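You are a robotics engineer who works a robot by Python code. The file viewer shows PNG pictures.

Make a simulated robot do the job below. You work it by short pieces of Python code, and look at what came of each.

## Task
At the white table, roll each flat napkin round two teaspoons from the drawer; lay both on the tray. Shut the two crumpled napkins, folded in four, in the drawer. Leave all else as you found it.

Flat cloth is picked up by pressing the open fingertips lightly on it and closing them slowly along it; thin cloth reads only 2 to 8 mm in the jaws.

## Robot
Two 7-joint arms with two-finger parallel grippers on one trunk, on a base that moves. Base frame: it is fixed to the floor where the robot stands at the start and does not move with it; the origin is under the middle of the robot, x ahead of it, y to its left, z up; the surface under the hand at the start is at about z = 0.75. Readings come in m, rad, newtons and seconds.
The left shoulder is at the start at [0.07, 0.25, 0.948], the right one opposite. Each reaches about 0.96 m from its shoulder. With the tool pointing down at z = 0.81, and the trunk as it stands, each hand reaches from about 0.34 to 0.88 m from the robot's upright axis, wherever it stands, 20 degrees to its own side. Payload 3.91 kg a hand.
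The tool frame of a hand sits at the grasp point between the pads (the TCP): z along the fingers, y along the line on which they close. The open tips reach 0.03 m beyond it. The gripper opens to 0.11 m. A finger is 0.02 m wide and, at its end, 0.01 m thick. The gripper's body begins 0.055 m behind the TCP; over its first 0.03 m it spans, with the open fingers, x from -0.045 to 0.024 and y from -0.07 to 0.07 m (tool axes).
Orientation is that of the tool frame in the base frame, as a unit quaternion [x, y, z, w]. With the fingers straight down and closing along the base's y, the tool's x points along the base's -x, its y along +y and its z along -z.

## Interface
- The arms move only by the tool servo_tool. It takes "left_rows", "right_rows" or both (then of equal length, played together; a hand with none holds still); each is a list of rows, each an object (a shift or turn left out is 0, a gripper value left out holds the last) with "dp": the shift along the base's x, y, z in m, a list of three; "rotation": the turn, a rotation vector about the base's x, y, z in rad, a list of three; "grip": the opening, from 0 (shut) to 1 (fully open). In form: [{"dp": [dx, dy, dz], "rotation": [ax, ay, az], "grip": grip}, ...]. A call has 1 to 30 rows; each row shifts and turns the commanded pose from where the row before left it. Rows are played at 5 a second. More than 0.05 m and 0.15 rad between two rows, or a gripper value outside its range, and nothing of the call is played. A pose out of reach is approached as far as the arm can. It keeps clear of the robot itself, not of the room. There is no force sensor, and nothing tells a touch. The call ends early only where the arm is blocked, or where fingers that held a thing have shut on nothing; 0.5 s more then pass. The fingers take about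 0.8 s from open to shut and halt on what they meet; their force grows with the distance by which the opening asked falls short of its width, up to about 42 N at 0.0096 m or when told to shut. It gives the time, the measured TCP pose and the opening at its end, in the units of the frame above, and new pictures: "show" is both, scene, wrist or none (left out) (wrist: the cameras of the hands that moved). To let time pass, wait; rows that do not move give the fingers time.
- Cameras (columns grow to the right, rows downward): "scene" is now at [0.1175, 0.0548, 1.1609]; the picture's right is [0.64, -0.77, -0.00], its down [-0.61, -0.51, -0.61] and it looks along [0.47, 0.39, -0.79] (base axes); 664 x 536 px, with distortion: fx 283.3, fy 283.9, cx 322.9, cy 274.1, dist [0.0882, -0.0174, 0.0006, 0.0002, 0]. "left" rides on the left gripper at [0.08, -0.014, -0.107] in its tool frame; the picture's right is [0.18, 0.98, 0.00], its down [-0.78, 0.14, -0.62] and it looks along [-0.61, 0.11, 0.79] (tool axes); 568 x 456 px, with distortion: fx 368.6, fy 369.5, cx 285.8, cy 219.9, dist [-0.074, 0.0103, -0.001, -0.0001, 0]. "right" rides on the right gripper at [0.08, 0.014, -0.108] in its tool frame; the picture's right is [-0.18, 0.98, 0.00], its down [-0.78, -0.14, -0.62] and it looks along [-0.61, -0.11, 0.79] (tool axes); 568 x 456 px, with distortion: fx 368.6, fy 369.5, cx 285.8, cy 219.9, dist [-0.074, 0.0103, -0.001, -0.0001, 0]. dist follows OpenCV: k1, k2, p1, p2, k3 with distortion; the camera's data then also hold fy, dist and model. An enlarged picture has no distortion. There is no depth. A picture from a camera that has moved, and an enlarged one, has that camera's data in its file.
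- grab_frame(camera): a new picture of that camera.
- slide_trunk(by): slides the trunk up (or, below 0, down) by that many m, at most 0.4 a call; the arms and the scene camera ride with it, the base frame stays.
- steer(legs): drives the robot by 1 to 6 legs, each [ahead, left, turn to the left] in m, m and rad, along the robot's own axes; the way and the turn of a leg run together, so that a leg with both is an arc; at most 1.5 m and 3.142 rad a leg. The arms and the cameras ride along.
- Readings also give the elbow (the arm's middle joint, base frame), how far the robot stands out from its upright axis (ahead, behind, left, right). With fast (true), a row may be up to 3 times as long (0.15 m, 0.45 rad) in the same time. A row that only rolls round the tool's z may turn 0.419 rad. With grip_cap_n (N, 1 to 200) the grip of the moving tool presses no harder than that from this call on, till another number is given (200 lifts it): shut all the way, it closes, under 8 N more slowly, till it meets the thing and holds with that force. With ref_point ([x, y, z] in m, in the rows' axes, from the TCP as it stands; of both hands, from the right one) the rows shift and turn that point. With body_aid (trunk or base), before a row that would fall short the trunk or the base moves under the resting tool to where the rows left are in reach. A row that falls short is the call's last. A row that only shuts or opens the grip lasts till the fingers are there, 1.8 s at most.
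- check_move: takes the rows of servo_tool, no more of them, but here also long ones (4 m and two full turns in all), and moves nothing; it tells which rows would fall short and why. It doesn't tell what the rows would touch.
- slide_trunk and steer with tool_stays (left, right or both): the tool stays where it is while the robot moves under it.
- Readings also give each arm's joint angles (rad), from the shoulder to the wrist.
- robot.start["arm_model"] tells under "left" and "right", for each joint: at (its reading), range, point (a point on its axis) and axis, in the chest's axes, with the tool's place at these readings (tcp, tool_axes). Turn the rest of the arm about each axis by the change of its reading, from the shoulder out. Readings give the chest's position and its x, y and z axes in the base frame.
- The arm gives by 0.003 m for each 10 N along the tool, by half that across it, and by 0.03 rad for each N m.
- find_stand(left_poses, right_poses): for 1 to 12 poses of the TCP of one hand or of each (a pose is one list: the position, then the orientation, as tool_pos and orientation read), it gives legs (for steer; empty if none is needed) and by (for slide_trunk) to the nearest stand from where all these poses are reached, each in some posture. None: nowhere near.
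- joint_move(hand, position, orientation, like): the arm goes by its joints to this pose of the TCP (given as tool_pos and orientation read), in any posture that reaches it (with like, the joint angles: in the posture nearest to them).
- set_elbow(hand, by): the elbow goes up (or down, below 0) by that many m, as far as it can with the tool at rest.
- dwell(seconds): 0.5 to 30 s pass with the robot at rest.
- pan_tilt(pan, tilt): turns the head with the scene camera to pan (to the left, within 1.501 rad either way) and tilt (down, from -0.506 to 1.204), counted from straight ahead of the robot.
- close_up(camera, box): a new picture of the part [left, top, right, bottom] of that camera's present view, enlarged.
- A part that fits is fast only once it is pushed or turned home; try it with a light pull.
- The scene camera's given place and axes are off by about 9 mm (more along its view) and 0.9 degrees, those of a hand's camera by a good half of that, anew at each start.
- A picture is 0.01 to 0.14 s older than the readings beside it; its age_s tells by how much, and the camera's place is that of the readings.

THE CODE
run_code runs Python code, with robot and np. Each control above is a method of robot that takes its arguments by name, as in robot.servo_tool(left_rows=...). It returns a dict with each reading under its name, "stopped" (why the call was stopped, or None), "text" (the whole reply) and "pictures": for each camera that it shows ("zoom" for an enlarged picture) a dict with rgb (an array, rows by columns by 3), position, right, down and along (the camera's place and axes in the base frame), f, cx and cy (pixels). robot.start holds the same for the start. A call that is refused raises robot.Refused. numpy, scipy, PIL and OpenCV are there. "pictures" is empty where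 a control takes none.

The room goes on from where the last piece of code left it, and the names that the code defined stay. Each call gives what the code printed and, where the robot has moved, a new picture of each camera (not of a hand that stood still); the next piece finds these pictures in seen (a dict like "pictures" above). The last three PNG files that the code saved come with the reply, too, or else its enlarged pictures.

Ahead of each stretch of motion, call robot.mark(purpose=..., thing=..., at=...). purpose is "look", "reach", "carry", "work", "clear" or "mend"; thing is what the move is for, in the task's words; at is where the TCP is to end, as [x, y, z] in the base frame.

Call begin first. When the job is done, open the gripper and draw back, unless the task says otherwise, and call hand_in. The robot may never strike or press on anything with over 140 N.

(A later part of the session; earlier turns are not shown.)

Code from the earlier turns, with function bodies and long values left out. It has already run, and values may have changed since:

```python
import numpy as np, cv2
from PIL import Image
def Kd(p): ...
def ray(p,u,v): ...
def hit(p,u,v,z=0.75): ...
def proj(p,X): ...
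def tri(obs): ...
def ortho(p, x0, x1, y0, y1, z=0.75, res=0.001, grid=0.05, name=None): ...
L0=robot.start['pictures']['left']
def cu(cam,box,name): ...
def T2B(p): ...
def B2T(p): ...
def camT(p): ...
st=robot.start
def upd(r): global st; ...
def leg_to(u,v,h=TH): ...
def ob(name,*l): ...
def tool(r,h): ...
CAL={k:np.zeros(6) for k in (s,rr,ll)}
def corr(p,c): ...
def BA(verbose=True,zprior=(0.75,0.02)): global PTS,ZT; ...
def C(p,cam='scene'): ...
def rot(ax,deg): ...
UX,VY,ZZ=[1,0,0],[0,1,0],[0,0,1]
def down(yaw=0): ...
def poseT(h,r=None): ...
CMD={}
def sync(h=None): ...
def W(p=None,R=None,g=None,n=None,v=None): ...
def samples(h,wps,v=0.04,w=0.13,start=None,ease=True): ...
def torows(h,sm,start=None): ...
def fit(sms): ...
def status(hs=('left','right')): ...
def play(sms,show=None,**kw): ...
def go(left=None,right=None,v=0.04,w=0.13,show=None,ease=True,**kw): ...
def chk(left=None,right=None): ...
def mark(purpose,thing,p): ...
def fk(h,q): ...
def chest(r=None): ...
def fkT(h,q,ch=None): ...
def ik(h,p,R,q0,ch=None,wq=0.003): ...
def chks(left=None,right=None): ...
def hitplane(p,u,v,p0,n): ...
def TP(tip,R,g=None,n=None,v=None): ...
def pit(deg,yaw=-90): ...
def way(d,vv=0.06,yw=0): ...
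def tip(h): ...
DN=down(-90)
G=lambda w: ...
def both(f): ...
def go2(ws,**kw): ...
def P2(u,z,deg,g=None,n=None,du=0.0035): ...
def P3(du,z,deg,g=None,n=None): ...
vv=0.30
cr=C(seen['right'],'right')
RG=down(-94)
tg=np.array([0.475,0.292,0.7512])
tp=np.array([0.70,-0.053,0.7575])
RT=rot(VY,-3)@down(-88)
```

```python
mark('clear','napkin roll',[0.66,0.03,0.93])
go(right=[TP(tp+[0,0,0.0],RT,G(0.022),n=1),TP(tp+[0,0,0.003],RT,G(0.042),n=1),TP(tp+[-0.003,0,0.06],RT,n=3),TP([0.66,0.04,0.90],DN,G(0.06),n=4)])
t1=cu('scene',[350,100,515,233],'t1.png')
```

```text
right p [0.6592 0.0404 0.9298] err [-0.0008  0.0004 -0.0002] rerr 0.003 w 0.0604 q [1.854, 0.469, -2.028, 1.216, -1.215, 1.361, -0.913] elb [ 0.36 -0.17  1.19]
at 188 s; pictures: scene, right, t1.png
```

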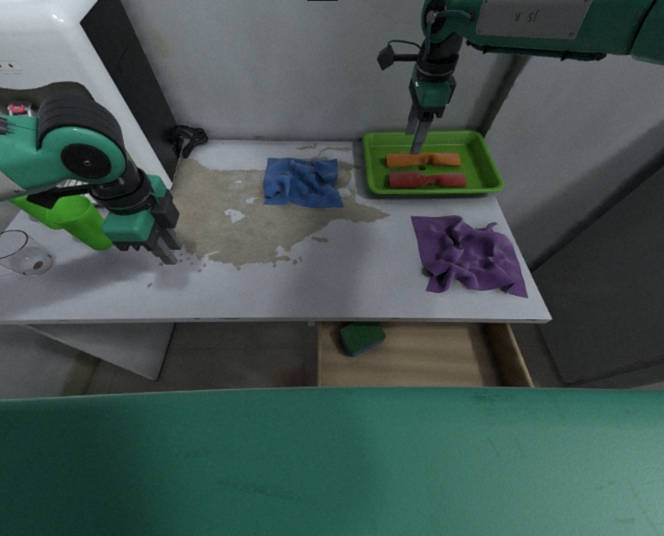

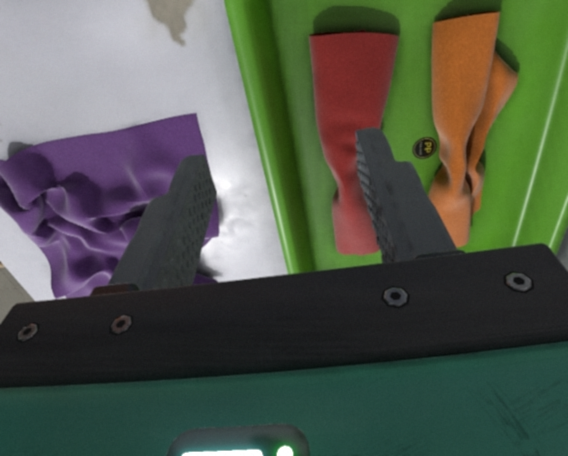

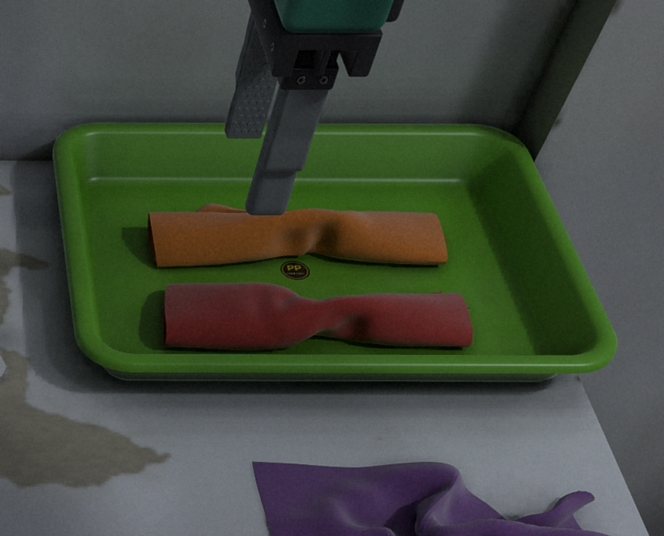

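```python
Sx=seen['scene']
bz=cu('scene',[252,142,356,226],'bz.png')
pz=cu('scene',[402,200,536,308],'pz.png')
a=ortho(C(bz),0.58,0.86,0.14,0.44,z=0.753,res=0.0005)
b=ortho(C(pz),0.31,0.59,-0.24,0.06,z=0.753,res=0.0005)
Image.fromarray(np.hstack([a,b])).save('k3.png')
```

```text
at 188 s; pictures: bz.png, pz.png, k3.png
```

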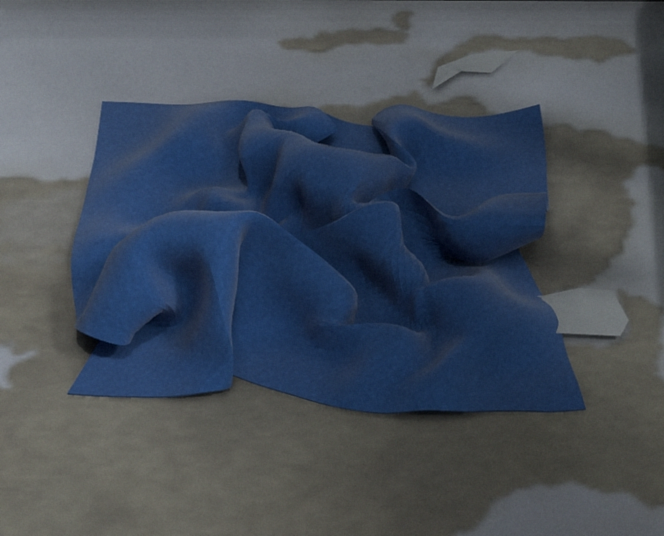

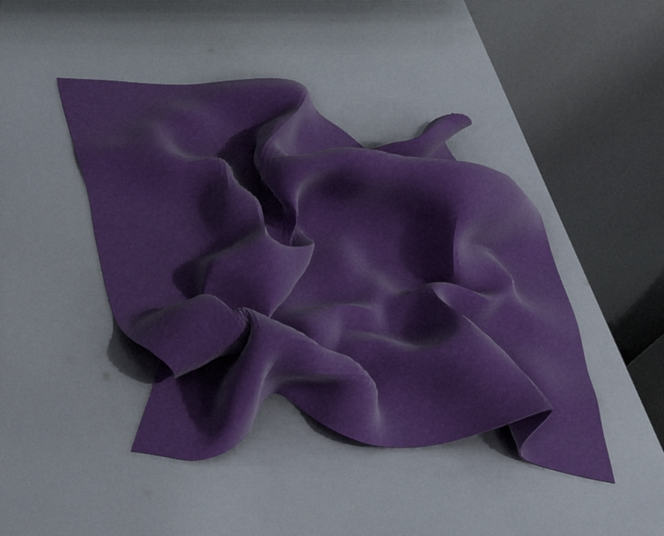

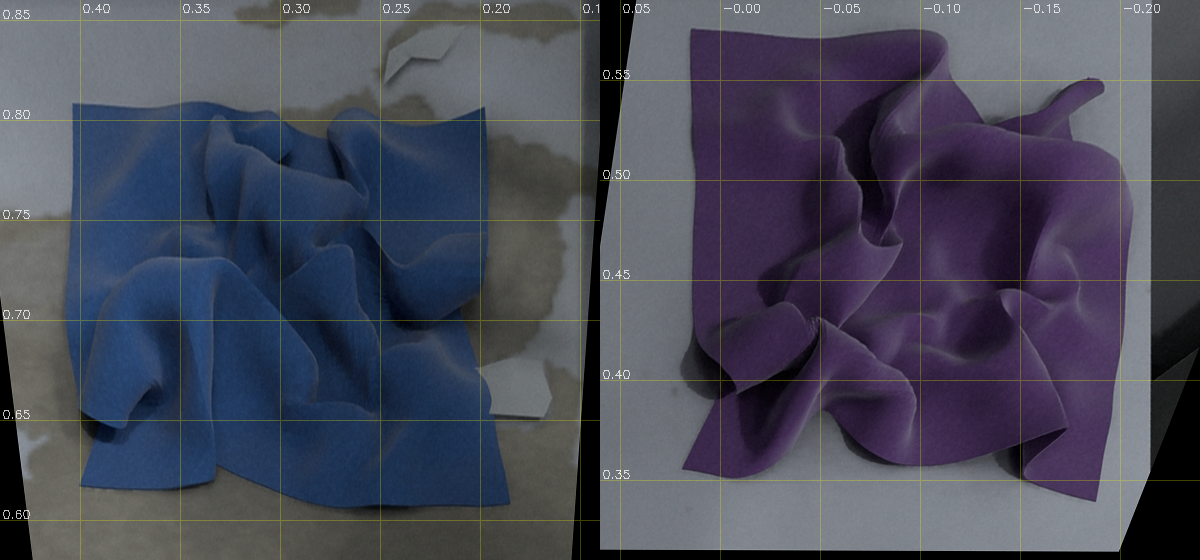

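```python
lb=cu('left',[440,225,568,328],'lb.png')
print(hit(C(bz),67,394,.753),hit(C(bz),585,409,.753),hit(C(bz),103,101,.753),hit(C(bz),540,105,.755))
im=L0['rgb'][40:290,50:380];Image.fromarray(im).resize((990,750),Image.LANCZOS).save('l0.png')
```

```text
[0.617  0.4004 0.753 ] [0.6084 0.1852 0.753 ] [0.8085 0.4034 0.753 ] [0.8032 0.1976 0.755 ]
at 188 s; pictures: lb.png, l0.png
```

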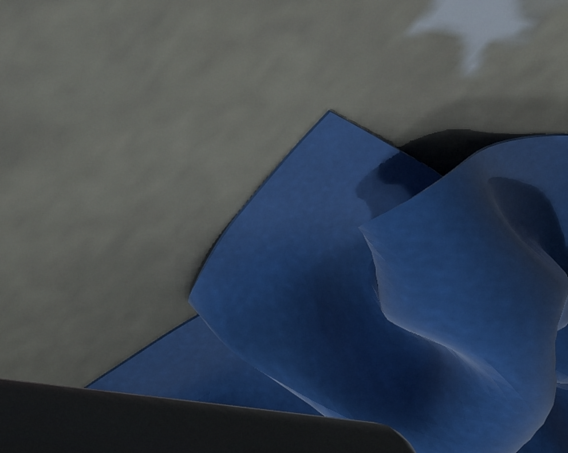

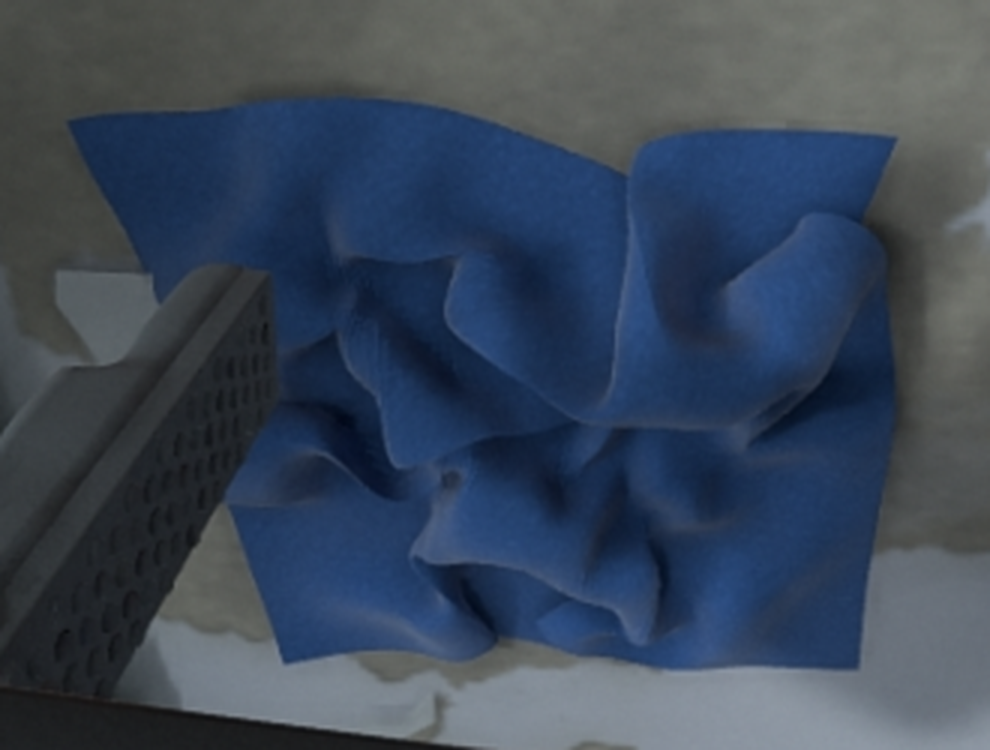

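```python
print('loop',tri([(C(lb,'left'),361,228),(C(bz),125,345)]),tri([(C(lb,'left'),361,228),(C(bz),125,345),(C(L0,'left'),50+805/3,40+215/3)]))
print('corner',hit(C(lb,'left'),331,110,.753),'edge kink',tri([(C(lb,'left'),189,299),(C(bz),231,389)]))
```

```text
loop (array([0.6401, 0.3775, 0.7587]), [0.0002, 0.0002]) (array([0.6375, 0.3776, 0.76  ]), [0.0017, 0.0008, 0.0019])
corner [0.6173 0.4065 0.753 ] edge kink (array([0.6266, 0.3334, 0.7465]), [0.0, 0.0])
at 188 s; pictures: none, as the robot has not moved
```

```python
D0r=down(0)
tl=np.array([0.622,0.384,0.7497]);tr=np.array([0.616,0.206,0.7497])
mark('reach','crumpled napkin',tr+[0,0,0.03])
go(left=[TP([0.52,0.44,0.86],down(-40),G(0.026),n=6),TP(tl+[-0.004,0,0.03],D0r,n=6)],right=[TP([0.63,0.16,0.87],down(-40),G(0.026),n=6),TP(tr+[-0.004,0,0.03],D0r,n=6)])
```

```text
left p [0.6179 0.3832 0.8102] err [-0.0001 -0.0008  0.0005] rerr 0.004 w 0.0249 q [1.391, 0.447, -1.522, 1.325, 1.417, -1.503, 0.867] elb [0.36 0.65 1.03]
right p [0.611  0.206  0.8095] err [-0.001   0.     -0.0002] rerr 0.005 w 0.0274 q [1.635, 0.234, -1.941, 1.251, -1.395, 1.255, -2.155] elb [ 0.4  -0.08  1.11]
at 191 s; pictures: scene, right, left
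```

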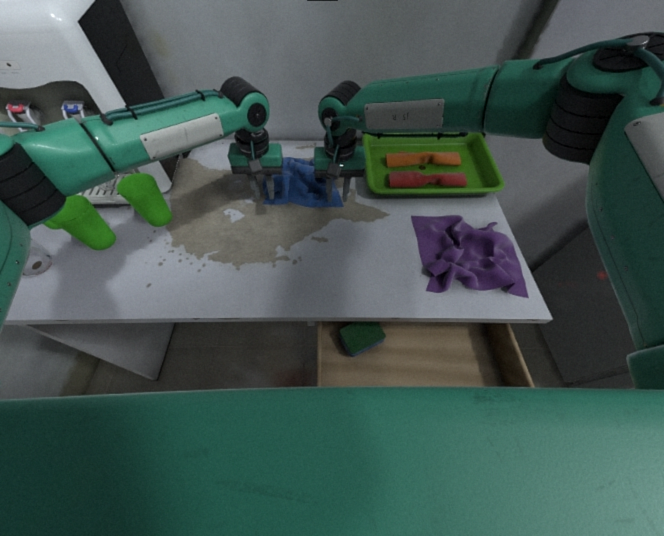

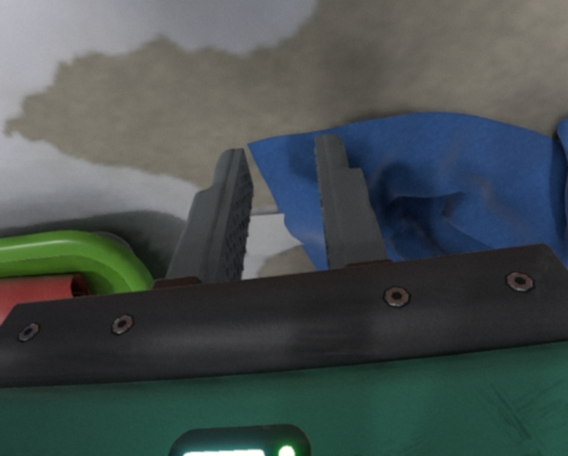

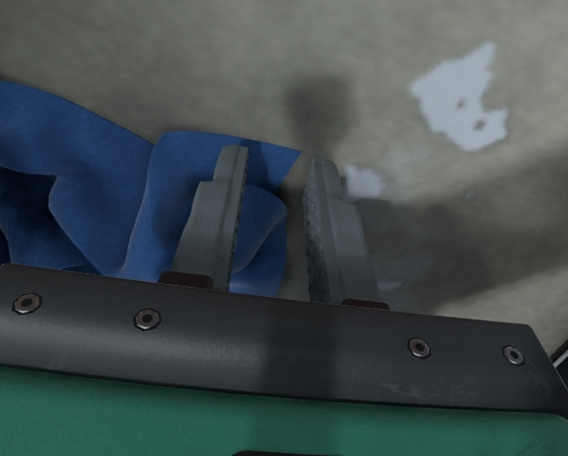

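```python
cr=C(seen['right'],'right');cl=C(seen['left'],'left')
print('L',hit(cl,302,151,.753),hit(cl,276,190,.753),hit(cl,215,134,.753))
print('R',hit(cr,248,144,.753),hit(cr,270,190,.753),hit(cr,315,131,.753))
```

```text
L [0.6145 0.3977 0.753 ] [0.6388 0.3892 0.753 ] [0.6132 0.3559 0.753 ]
R [0.6113 0.1862 0.753 ] [0.639  0.1915 0.753 ] [0.61  0.219 0.753]
at 191 s; pictures: none, as the robot has not moved
```

```python
tl=np.array([0.622,0.379,0.7497]);tr=np.array([0.6195,0.2045,0.7497])
go(**both(lambda t:[TP(t+[0,0,0.008],D0r,G(0.025),n=2),TP(t,D0r,n=2)]))
print(tip('left'),tip('right'))
def pinch(hs=('left','right'),w0=0.025,cap=25):
    ws=[W(g=G(w),n=1) for w in np.arange(w0-0.005,0.0125,-0.005)]+[W(g=0.0,n=1)]
    go(**{h:ws for h in hs},grip_cap_n=cap,ease=False)
    return min(st[h+'_grip_width'] for h in hs)
mark('work','crumpled napkin',[0.6,0.19,0.9])
if pinch()>0.0007:
    go(left=[TP([0.618,0.383,0.77],D0r,n=2),TP([0.61,0.405,0.84],D0r,n=4)],right=[TP([0.616,0.202,0.77],D0r,n=2),TP([0.61,0.19,0.84],D0r,n=4)])
m1=cu('scene',[220,110,390,247],'m1.png')
```

```text
left p [0.6222 0.378  0.7813] err [ 0.0002 -0.001   0.0016] rerr 0.005 w 0.0249 q [1.351, 0.421, -1.529, 1.278, 1.389, -1.466, 0.85] elb [0.36 0.64 1.02]
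right p [0.6193 0.2046 0.7818] err [-0.0002  0.0001  0.0021] rerr 0.002 w 0.0244 q [1.587, 0.213, -1.95, 1.192, -1.412, 1.229, -2.185] elb [ 0.4  -0.07  1.1 ]
[0.6222 0.378  0.7513] [0.6193 0.2046 0.7518]
left p [0.6216 0.3781 0.7813] err [-0.0004 -0.0009  0.0016] rerr 0.007 w 0.0 q [1.351, 0.422, -1.527, 1.281, 1.389, -1.463, 0.85] elb [0.36 0.64 1.02]
right p [0.6198 0.2047 0.7818] err [0.0003 0.0002 0.0021] rerr 0.002 w 0.0 q [1.587, 0.215, -1.95, 1.192, -1.415, 1.225, -2.185] elb [ 0.4  -0.07  1.1 ]
at 203 s; pictures: scene, right, left, m1.png
```

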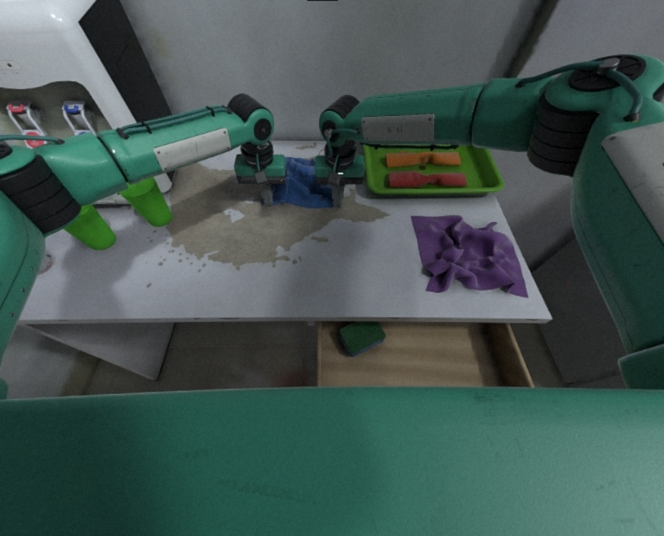

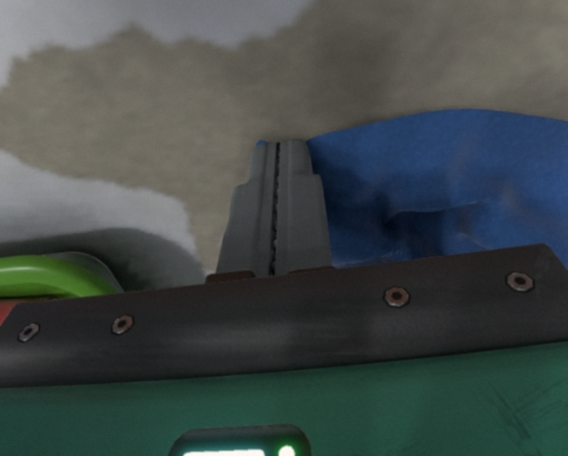

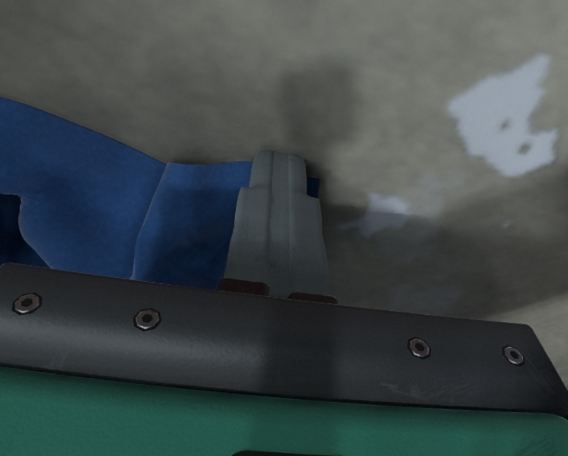

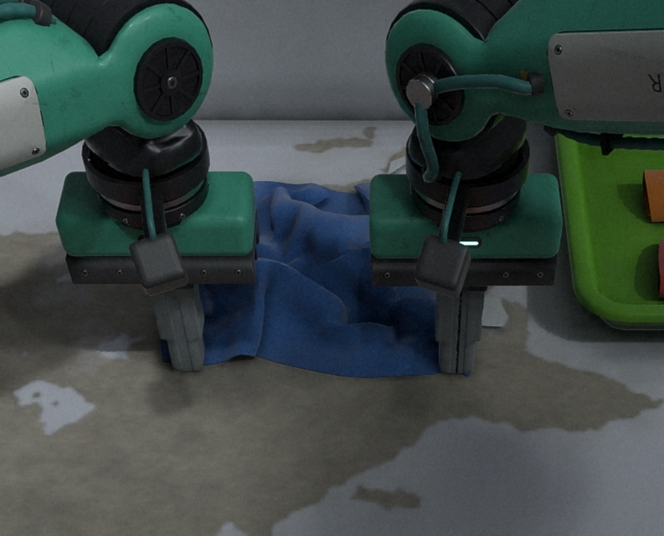

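```python
m2=cu('right',[220,110,340,206],'m2.png')
m3=cu('left',[220,125,340,221],'m3.png')
m1=cu('scene',[250,170,360,225],'m1.png')
print(st['text'])
```

```text
time_s: 203.2
left_tool_pos: [0.5375, 0.4903, 0.7813]
left_orientation: [-0.094, 0.996, -0.002, 0.001]
left_grip_width: 0.0
left_joint angles: [1.351, 0.422, -1.527, 1.281, 1.389, -1.463, 0.85]
left_elbow: [0.2308, 0.7, 1.0161]
right_tool_pos: [0.569, 0.3198, 0.7818]
right_orientation: [-0.097, 0.995, 0.0, 0.001]
right_grip_width: 0.0
right_joint angles: [1.587, 0.215, -1.95, 1.192, -1.415, 1.225, -2.185]
right_elbow: [0.4041, 0.008, 1.096]
left joints allow a turn about the tool's z of: [3.84, -2.094]
right joints allow a turn about the tool's z of: [5.411, -0.698]
trunk travel left (down, up): [-0.532, 0.408]
robot x, y, heading: [-0.111, 0.2269, 0.2]
stands out: [0.75, 0.29, 0.47, 0.4]
chest position: [-0.1108, 0.2268, 1.0962]
chest axes: [[0.9799, 0.1995, -0.004], [-0.1995, 0.9799, -0.0004], [0.0039, 0.0012, 1.0]]
head pan, tilt: [0.002, 1.002]
at 203 s; pictures: m2.png, m3.png, m1.png
```

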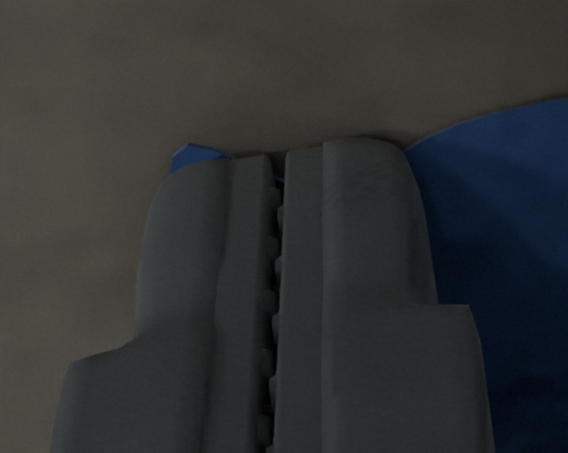

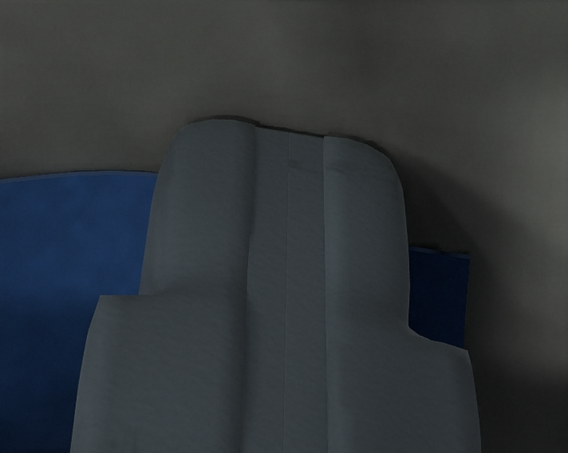

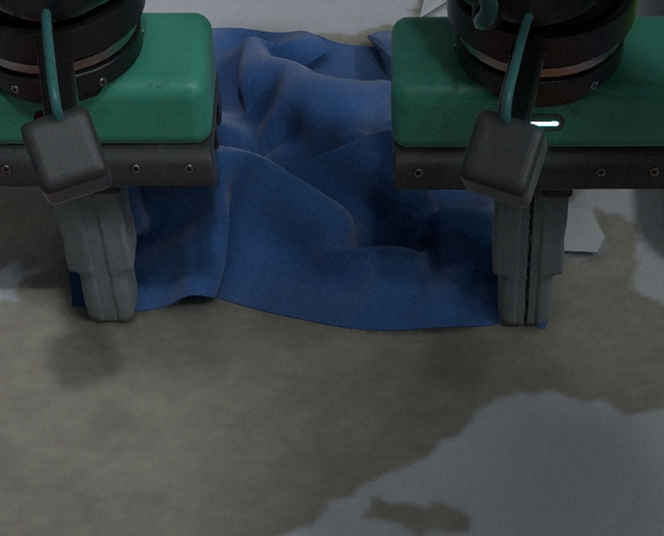

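```python
print(hit(C(m3,'left'),470,254,.753),hit(C(m3,'left'),150,172,.753))
mark('mend','crumpled napkin',tl+[0,0,0.05])
go(left=[TP(tl+[-0.003,0,0.006],D0r,n=1),TP(tl+[-0.012,0,0.025],D0r,G(0.027),n=2)])
m3=cu('left',[150,90,380,275],'m3.png')
```

```text
[0.6148 0.3982 0.753 ] [0.6119 0.3694 0.753 ]
left p [0.6093 0.3785 0.805 ] err [-0.0007 -0.0005  0.0003] rerr 0.006 w 0.0274 q [1.372, 0.452, -1.51, 1.353, 1.401, -1.503, 0.89] elb [0.36 0.65 1.03]
at 204 s; pictures: scene, left, m3.png
```

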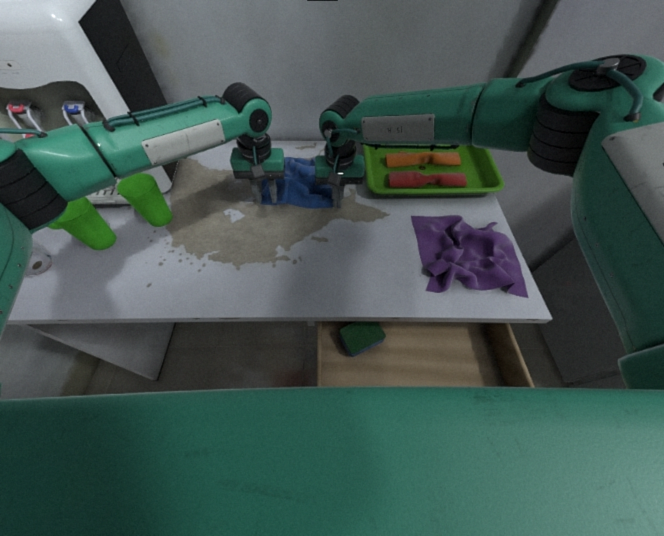

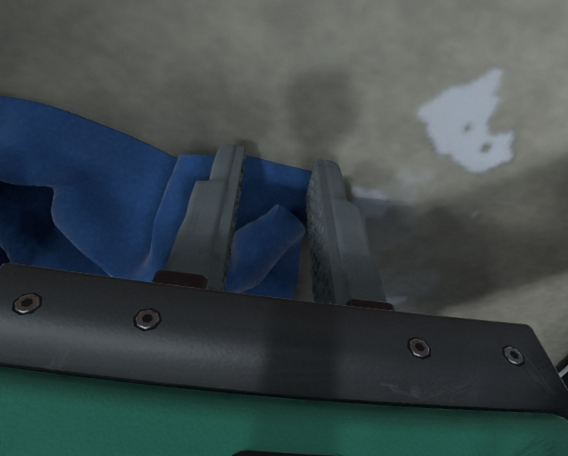

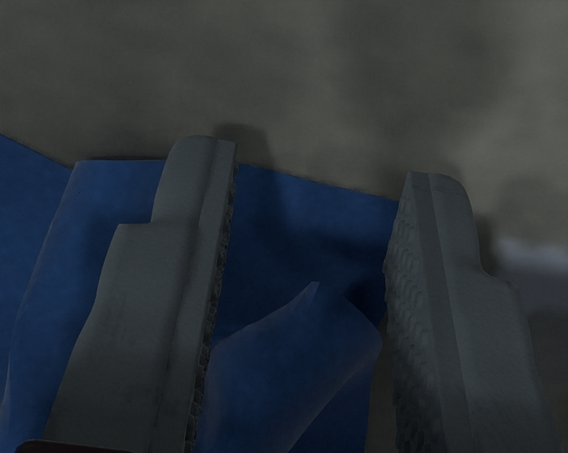

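```python
p_,R_=poseT('left');cl=C(m3,'left');w=st['left_grip_width']/2
print(proj(cl,[p_+R_@[0.01,-w,0.03],p_+R_@[0.01,w,0.03],p_+R_@[-0.01,w,0.03],p_+R_@[-0.01,-w,0.03]]))
for uv in ((237,142),(408,171),(384,262)):
    X=hitplane(cl,*uv,p_+0.03*R_[:,2],R_[:,2]);print(R_.T@(X-p_))
p_,R_=poseT('right');cr=C(m2,'right')
for uv in ((267,155),(286,151)):
    X=hitplane(cr,*uv,p_+0.03*R_[:,2],R_[:,2]);print(R_.T@(X-p_))
print('edge',hit(cl,240,164,.753),hit(cl,398,201,.753),hit(cl,78,161,.757),'loop',[hit(cl,318,282,z) for z in (0.76,0.77)])
```

```text
[[223.9028 163.8467]
 [384.3551 191.0701]
 [360.3119 284.5109]
 [211.5393 261.1639]]
[ 0.0144 -0.012   0.03  ]
[0.0145 0.0167 0.03  ]
[-0.0043  0.0169  0.03  ]
[ 0.0106 -0.0028  0.03  ]
[ 0.0107 -0.0011  0.03  ]
edge [0.6109 0.3667 0.753 ] [0.6133 0.3988 0.753 ] [0.6138 0.3366 0.757 ] loop [array([0.6309, 0.3858, 0.76  ]), array([0.6238, 0.3848, 0.77  ])]
at 204 s; pictures: none, as the robot has not moved
```

```python
def shiftcam(h,pic,d):
    M=np.stack([pic['right'],pic['down'],pic['along']],1);R=tool(st,h)[1]
    CAL[h]=CAL[h].copy();CAL[h][:3]+=M.T@R@np.array(d)
shiftcam('left',m3,[-0.0048,-0.0023,0]);shiftcam('right',m2,[-0.0006,0.002,0])
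cl=C(m3,'left');print('edge',hit(cl,240,164,.753),hit(cl,398,201,.753))
tl=np.array([0.6255,0.3695,0.7494])
mark('mend','crumpled napkin',tl+[0,0,0.03])
go(left=[TP(tl+[-0.004,0,0.008],D0r,G(0.035),n=2),TP(tl,D0r,n=2)])
print(tip('left'))
def pinch(T,w0,sh={},cap=20):
    """T: hand -> (tip,R); sh: hand -> total shift of the tip while closing"""
    ww=list(np.arange(w0-0.005,0.0125,-0.005));n=len(ww)+3
    a={}
    for h,(t,R) in T.items():
        s_=np.array(sh.get(h,0.0008*R[:,0]),float)
        a[h]=[TP(t+s_*(i+1)/n,R,G(w),n=1) for i,w in enumerate(ww+[0,0,0])]
    go(**a,grip_cap_n=cap,ease=False)
    return min(st[h+'_grip_width'] for h in T)
pinch({'left':(tl,D0r)},0.035,{'left':[0,-0.004,0]})
m3=cu('left',[190,100,380,253],'m3.png')
```

```text
edge [0.6157 0.3644 0.753 ] [0.6181 0.3965 0.753 ]
left p [0.6257 0.3678 0.7818] err [ 0.0002 -0.0017  0.0024] rerr 0.008 w 0.0352 q [1.344, 0.394, -1.513, 1.251, 1.382, -1.471, 0.846] elb [0.36 0.63 1.01]
[0.6256 0.3676 0.7518]
left p [0.6257 0.3638 0.7812] err [ 0.0002 -0.0017  0.0018] rerr 0.003 w 0.0 q [1.344, 0.386, -1.515, 1.248, 1.377, -1.475, 0.855] elb [0.37 0.63 1.01]
at 217 s; pictures: scene, left, m3.png
```

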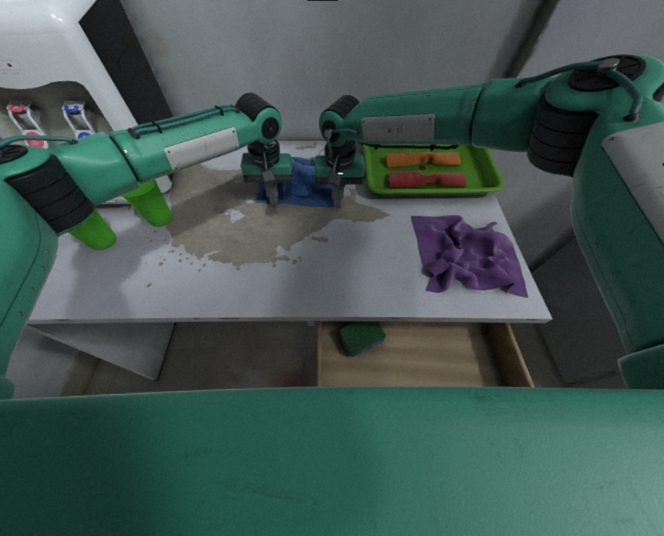

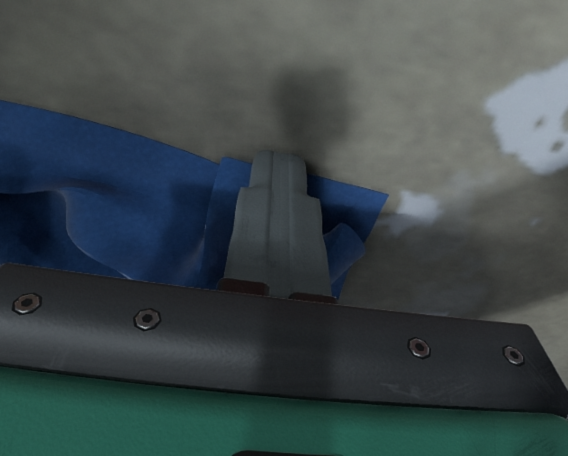

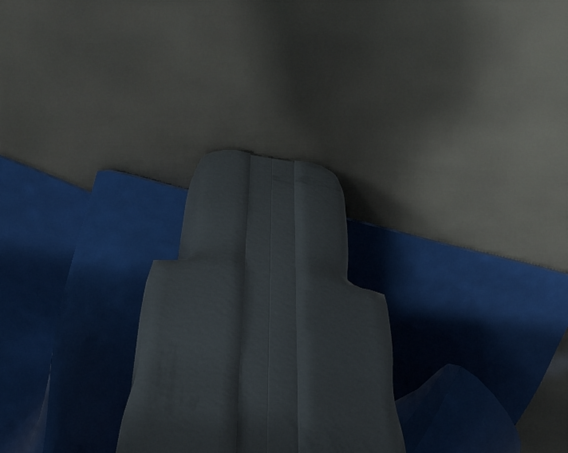

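```python
cl=C(seen['left'],'left')
print('corner',hit(cl,389,194,.753),'kink',hit(cl,222,157,.756),'loop',[hit(cl,341,223,z) for z in (0.76,0.77)])
p_,R_=poseT('left');print(R_, poseT('right')[1])
m1=cu('scene',[245,165,335,225],'m1.png')
```

```text
corner [0.6253 0.4129 0.753 ] kink [0.6193 0.3415 0.756 ] loop [array([0.6393, 0.3946, 0.76  ]), array([0.6318, 0.3913, 0.77  ])]
[[-1.      0.0026  0.    ]
 [ 0.0026  1.      0.    ]
 [ 0.      0.     -1.    ]] [[-1.     -0.0014  0.002 ]
 [-0.0014  1.     -0.0002]
 [-0.002  -0.0002 -1.    ]]
at 217 s; pictures: m1.png
```

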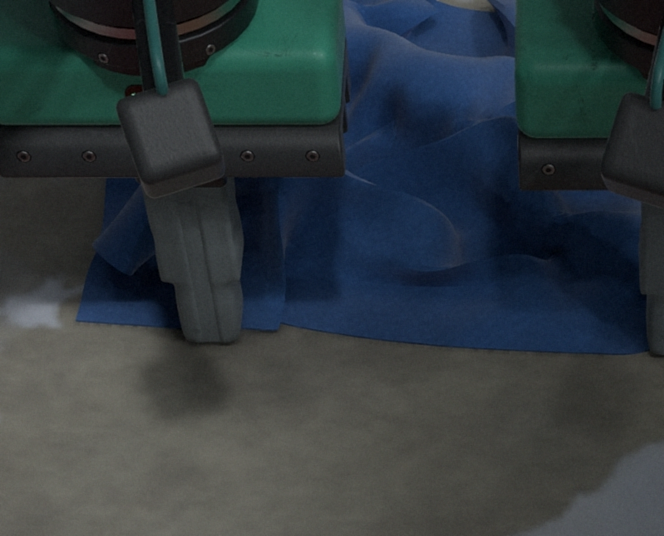

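```python
mark('mend','crumpled napkin',[0.58,0.17,0.79])
tlc=CMD['left'][0]-[0,0,0.03]
go(left=[TP(tlc+[-0.04,0.01,0],D0r,n=6)],right=[TP([0.612,0.198,0.757],D0r,n=2),TP([0.58,0.172,0.757],D0r,n=4)])
m1=cu('scene',[235,150,375,263],'m1.png')
```

```text
left p [0.5856 0.3742 0.7813] err [ 0.0001 -0.0013  0.0019] rerr 0.004 w 0.0 q [1.337, 0.476, -1.534, 1.431, 1.37, -1.468, 0.951] elb [0.35 0.66 1.01]
right p [0.5797 0.1713 0.7867] err [-0.0003 -0.0007 -0.0003] rerr 0.001 w 0.0 q [1.635, 0.335, -1.99, 1.414, -1.445, 1.189, -2.091] elb [ 0.39 -0.12  1.12]
at 219 s; pictures: scene, right, left, m1.png
```

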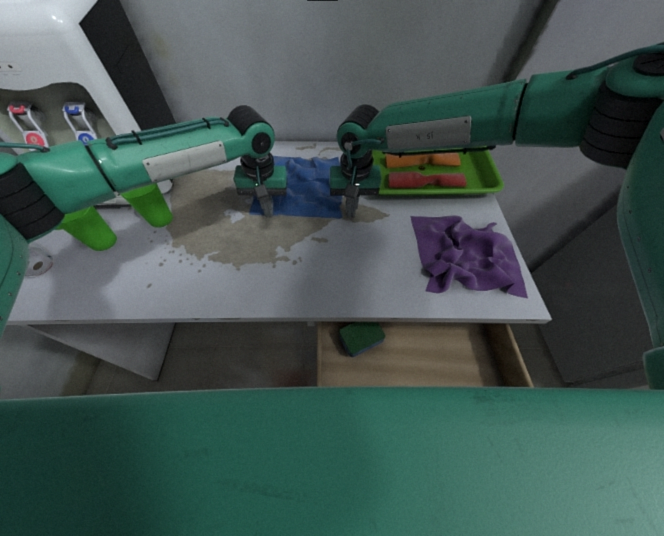

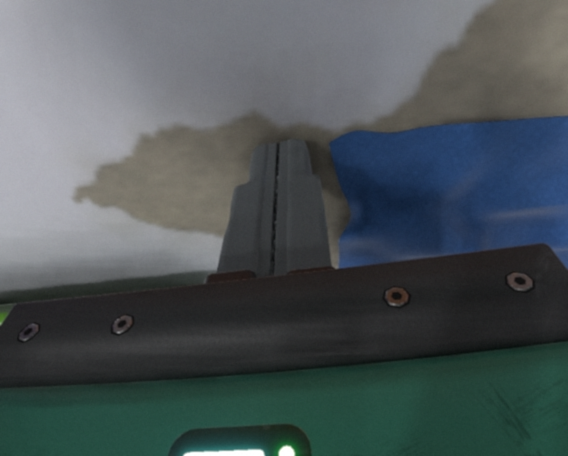

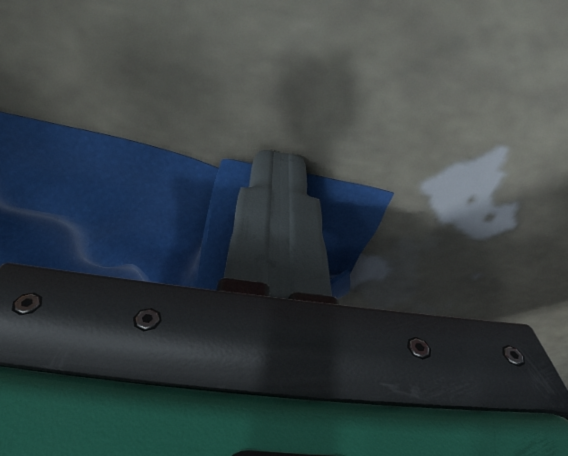

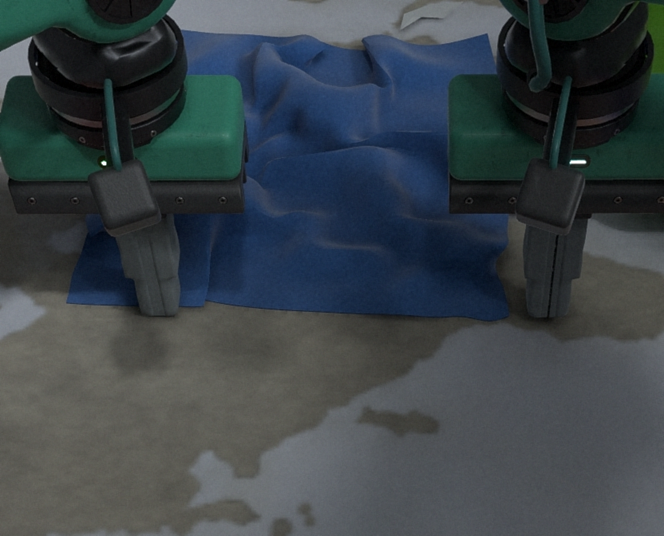

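```python
cr=C(seen['right'],'right');cl=C(seen['left'],'left')
cL=hit(cl,394,193,.752);cR=hit(cr,331,140,.753);print(cL,cR)
mark('mend','crumpled napkin',[cR[0]+0.012,cR[1]+0.02,0.78])
go(left=[TP(tlc+[-0.04,0.01,0.008],D0r,n=1),TP([cL[0]-0.002,cL[1]-0.02,0.778],D0r,G(0.031),n=3)],
   right=[TP([0.58,0.174,0.768],D0r,n=1),TP([cR[0]-0.002,cR[1]+0.02,0.778],D0r,G(0.031),n=3)])
m1=cu('scene',[235,150,375,263],'m1.png')
```

```text
[0.5849 0.4255 0.752 ] [0.5743 0.1925 0.753 ]
left p [0.5824 0.4047 0.8078] err [-0.0005 -0.0008 -0.0002] rerr 0.003 w 0.031 q [1.363, 0.55, -1.506, 1.485, 1.395, -1.508, 0.927] elb [0.34 0.69 1.03]
right p [0.5717 0.213  0.8076] err [-0.0006  0.0005 -0.0004] rerr 0.005 w 0.0312 q [1.653, 0.265, -1.958, 1.403, -1.424, 1.227, -2.037] elb [ 0.39 -0.09  1.12]
at 220 s; pictures: scene, right, left, m1.png
```

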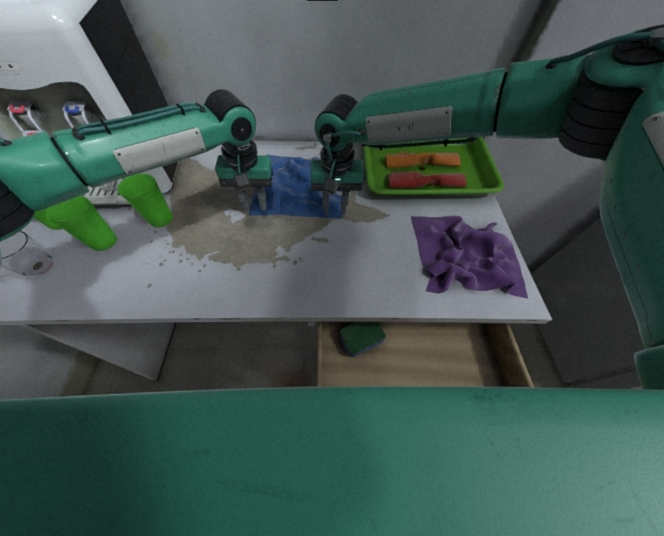

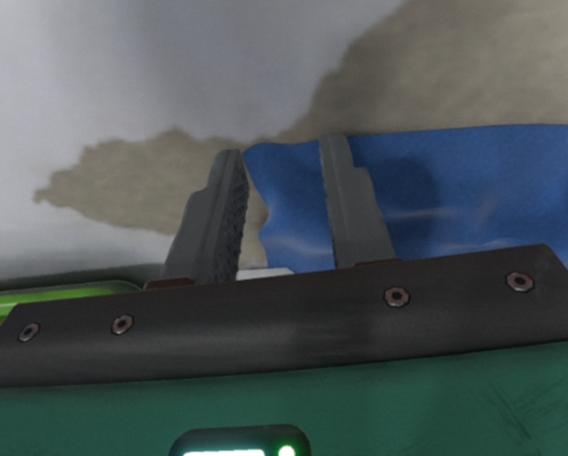

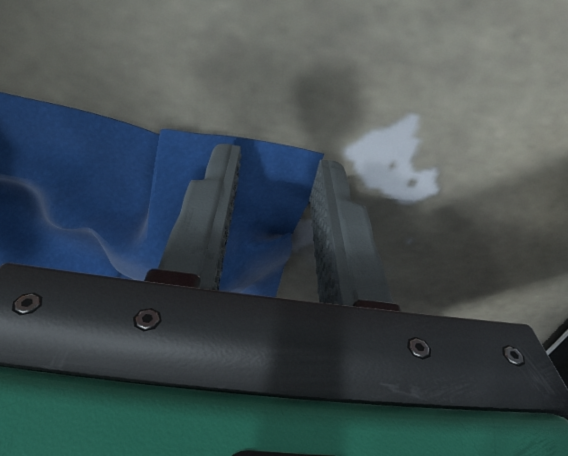

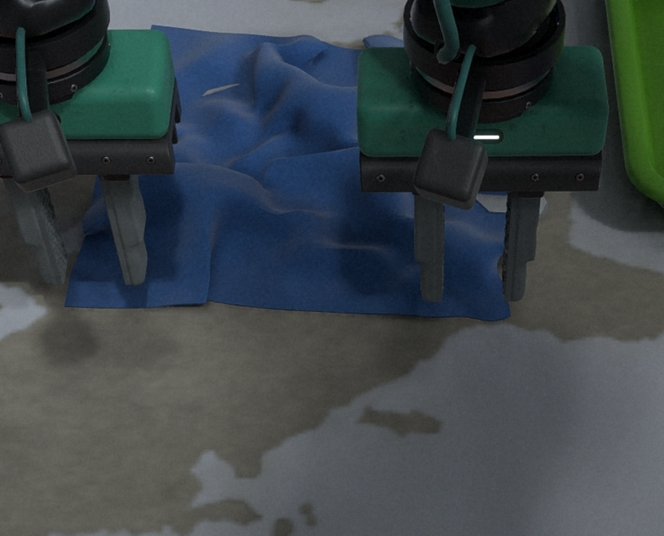

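```python
cr=C(seen['right'],'right');cl=C(seen['left'],'left')
print(hit(cl,324,153,.752),hit(cl,312,190,.752),hit(cl,160,130,.753),'|',hit(cr,243,150,.753),hit(cr,262,192,.753),hit(cr,320,140,.752))
tl=np.array([0.5965,0.4025,0.7492]);tr=np.array([0.5885,0.2165,0.7492])
go(**both(lambda t:[TP(t+[-0.003,0,0.008],D0r,G(0.031),n=2),TP(t,D0r,n=2)]))
print(tip('left'),tip('right'))
pinch({'left':(tl,D0r),'right':(tr,D0r)},0.031,{'left':[0,-0.011,0],'right':[0,0.011,0]})
m2=cu('right',[200,100,380,244],'m2.png')
m3=cu('left',[200,110,380,254],'m3.png')
```

```text
[0.5825 0.427  0.752 ] [0.6042 0.4261 0.752 ] [0.5844 0.3496 0.753 ] | [0.5742 0.1923 0.753 ] [0.5994 0.1963 0.753 ] [0.5755 0.2296 0.752 ]
left p [0.5961 0.4017 0.7813] err [-0.0004 -0.0008  0.0021] rerr 0.003 w 0.031 q [1.328, 0.511, -1.515, 1.405, 1.37, -1.471, 0.887] elb [0.35 0.68 1.01]
right p [0.5876 0.2169 0.7818] err [-0.0009  0.0004  0.0026] rerr 0.003 w 0.0312 q [1.6, 0.23, -1.962, 1.309, -1.436, 1.206, -2.087] elb [ 0.4  -0.08  1.1 ]
[0.5961 0.4017 0.7513] [0.5876 0.217  0.7518]
left p [0.5968 0.3907 0.7813] err [ 0.0003 -0.0008  0.0021] rerr 0.003 w 0.0019 q [1.328, 0.489, -1.513, 1.396, 1.365, -1.475, 0.901] elb [0.35 0.67 1.01]
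right p [0.5884 0.2278 0.7817] err [-0.0001  0.0003  0.0025] rerr 0.006 w 0.0019 q [1.597, 0.208, -1.957, 1.288, -1.433, 1.21, -2.082] elb [ 0.4  -0.07  1.1 ]
at 223 s; pictures: scene, right, left, m2.png, m3.png
```

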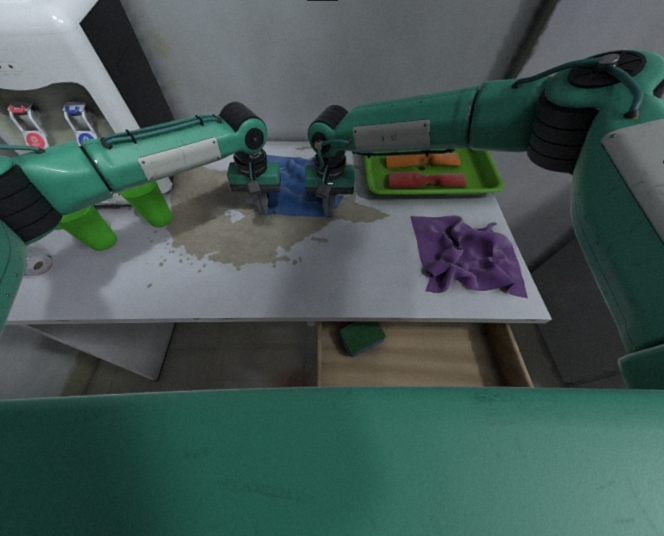

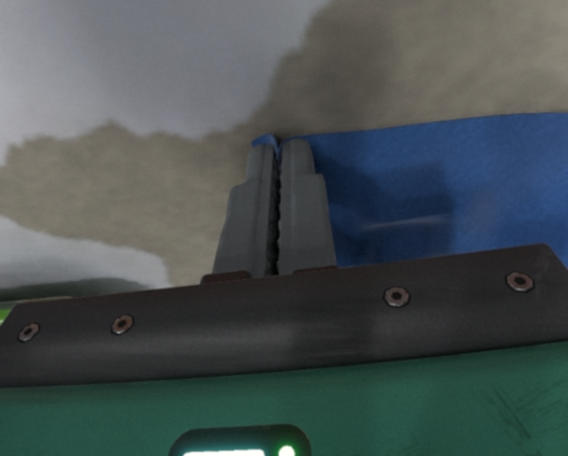

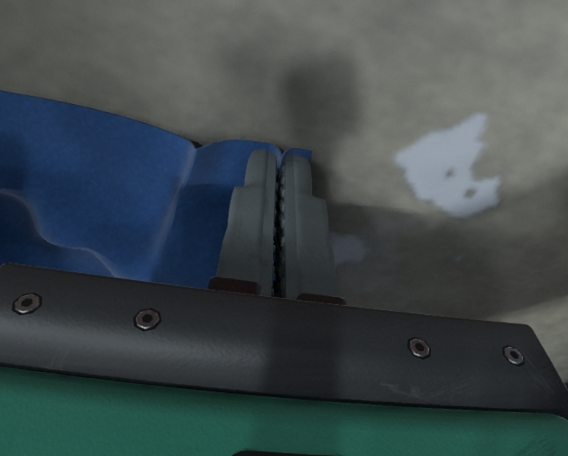

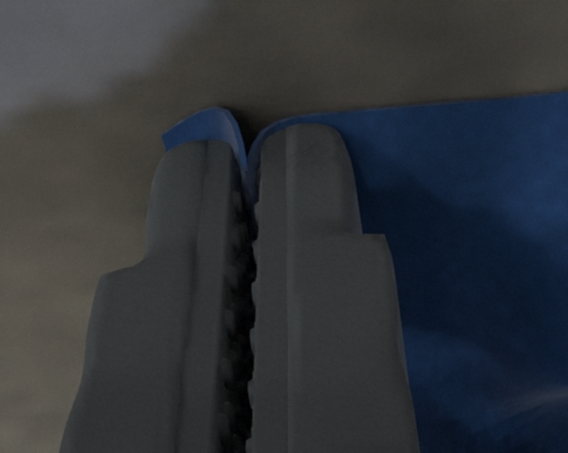

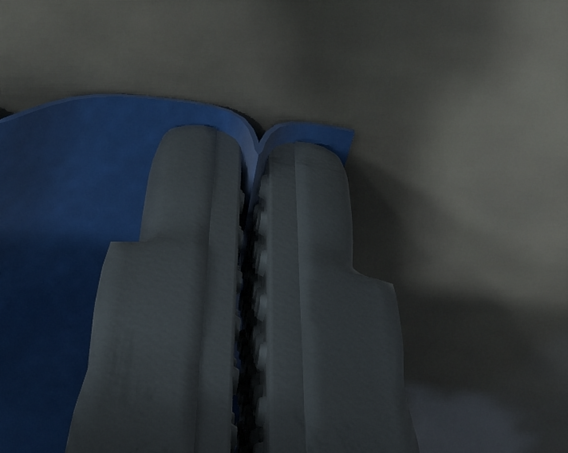

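```python
VC=0.31
def H2(u,z,sp,deg=0,g=None,n=None,du=0.0,vc=None):
    vc=VC if vc is None else vc
    R=rot(VY,deg)@D0r
    return (TP([u+du,vc+sp/2,z],R,g,n),TP([u-du,vc-sp/2,z],R,g,n))
mark('work','crumpled napkin',[0.56,0.22,0.87])
go2([H2(0.59,0.77,0.168,n=2,du=0.004),H2(0.575,0.83,0.186,n=4)])
m1=cu('scene',[215,120,385,257],'m1.png')
```

```text
left p [0.575  0.4025 0.8607] err [-0.     -0.0005  0.0007] rerr 0.002 w 0.0021 q [1.428, 0.565, -1.471, 1.541, 1.443, -1.585, 0.96] elb [0.34 0.69 1.05]
right p [0.5745 0.2171 0.8597] err [-0.0005  0.0001 -0.0003] rerr 0.007 w 0.0021 q [1.721, 0.272, -1.916, 1.412, -1.37, 1.293, -2.047] elb [ 0.39 -0.09  1.15]
at 225 s; pictures: scene, right, left, m1.png
```

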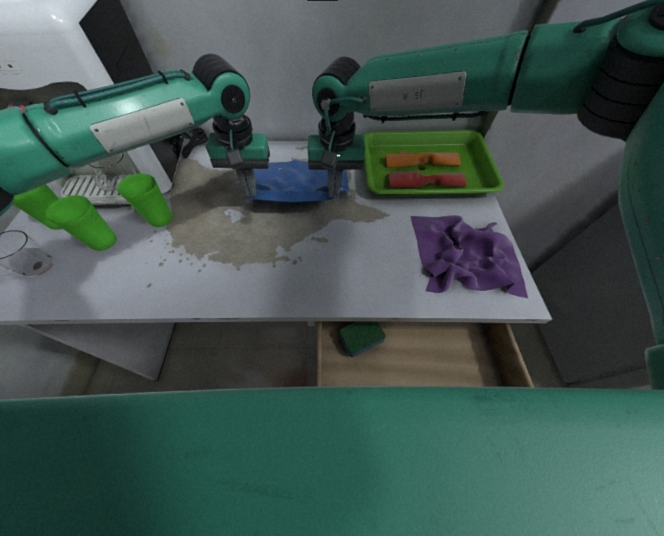

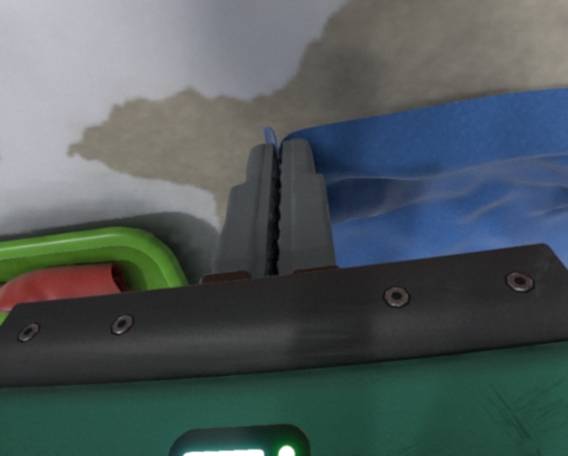

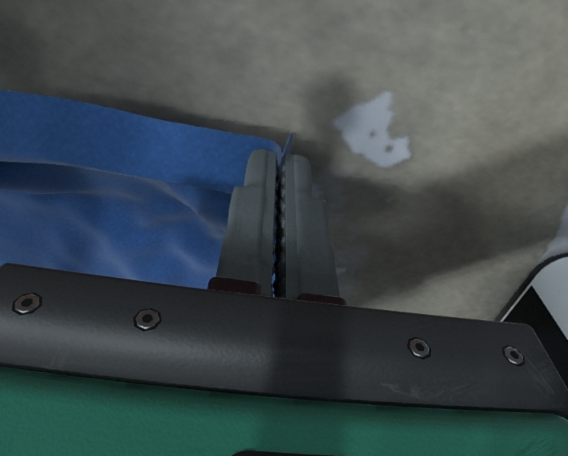

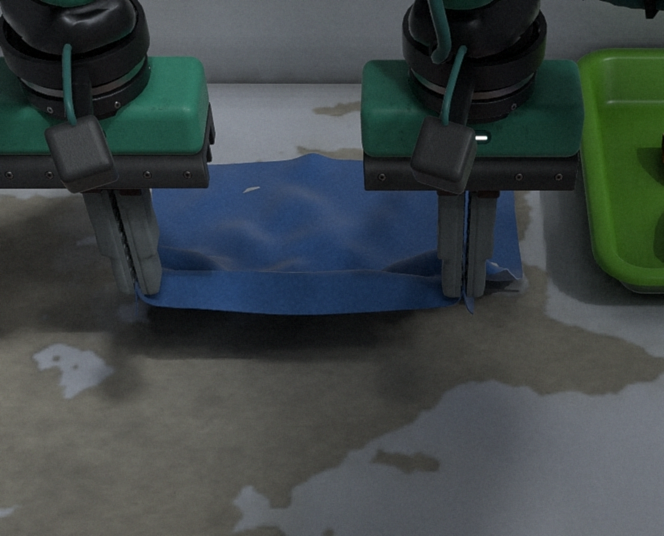

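```python
VC=0.30
mark('work','crumpled napkin',[0.61,0.205,1.07])
go2([H2(0.59,0.93,0.188,n=4),H2(0.615,1.035,0.190,n=5)])
m1=cu('scene',[190,20,410,230],'m1.png')
```

```text
left p [0.6148 0.3935 1.0656] err [-0.0002 -0.0015  0.0006] rerr 0.004 w 0.0021 q [1.759, 0.447, -1.447, 1.29, 1.674, -1.812, 0.855] elb [0.36 0.65 1.17]
right p [0.6149 0.2052 1.0642] err [-0.0001  0.0002 -0.0008] rerr 0.005 w 0.0021 q [1.955, 0.236, -1.794, 1.178, -1.176, 1.597, -2.227] elb [ 0.37 -0.08  1.24]
at 228 s; pictures: scene, right, left, m1.png
```

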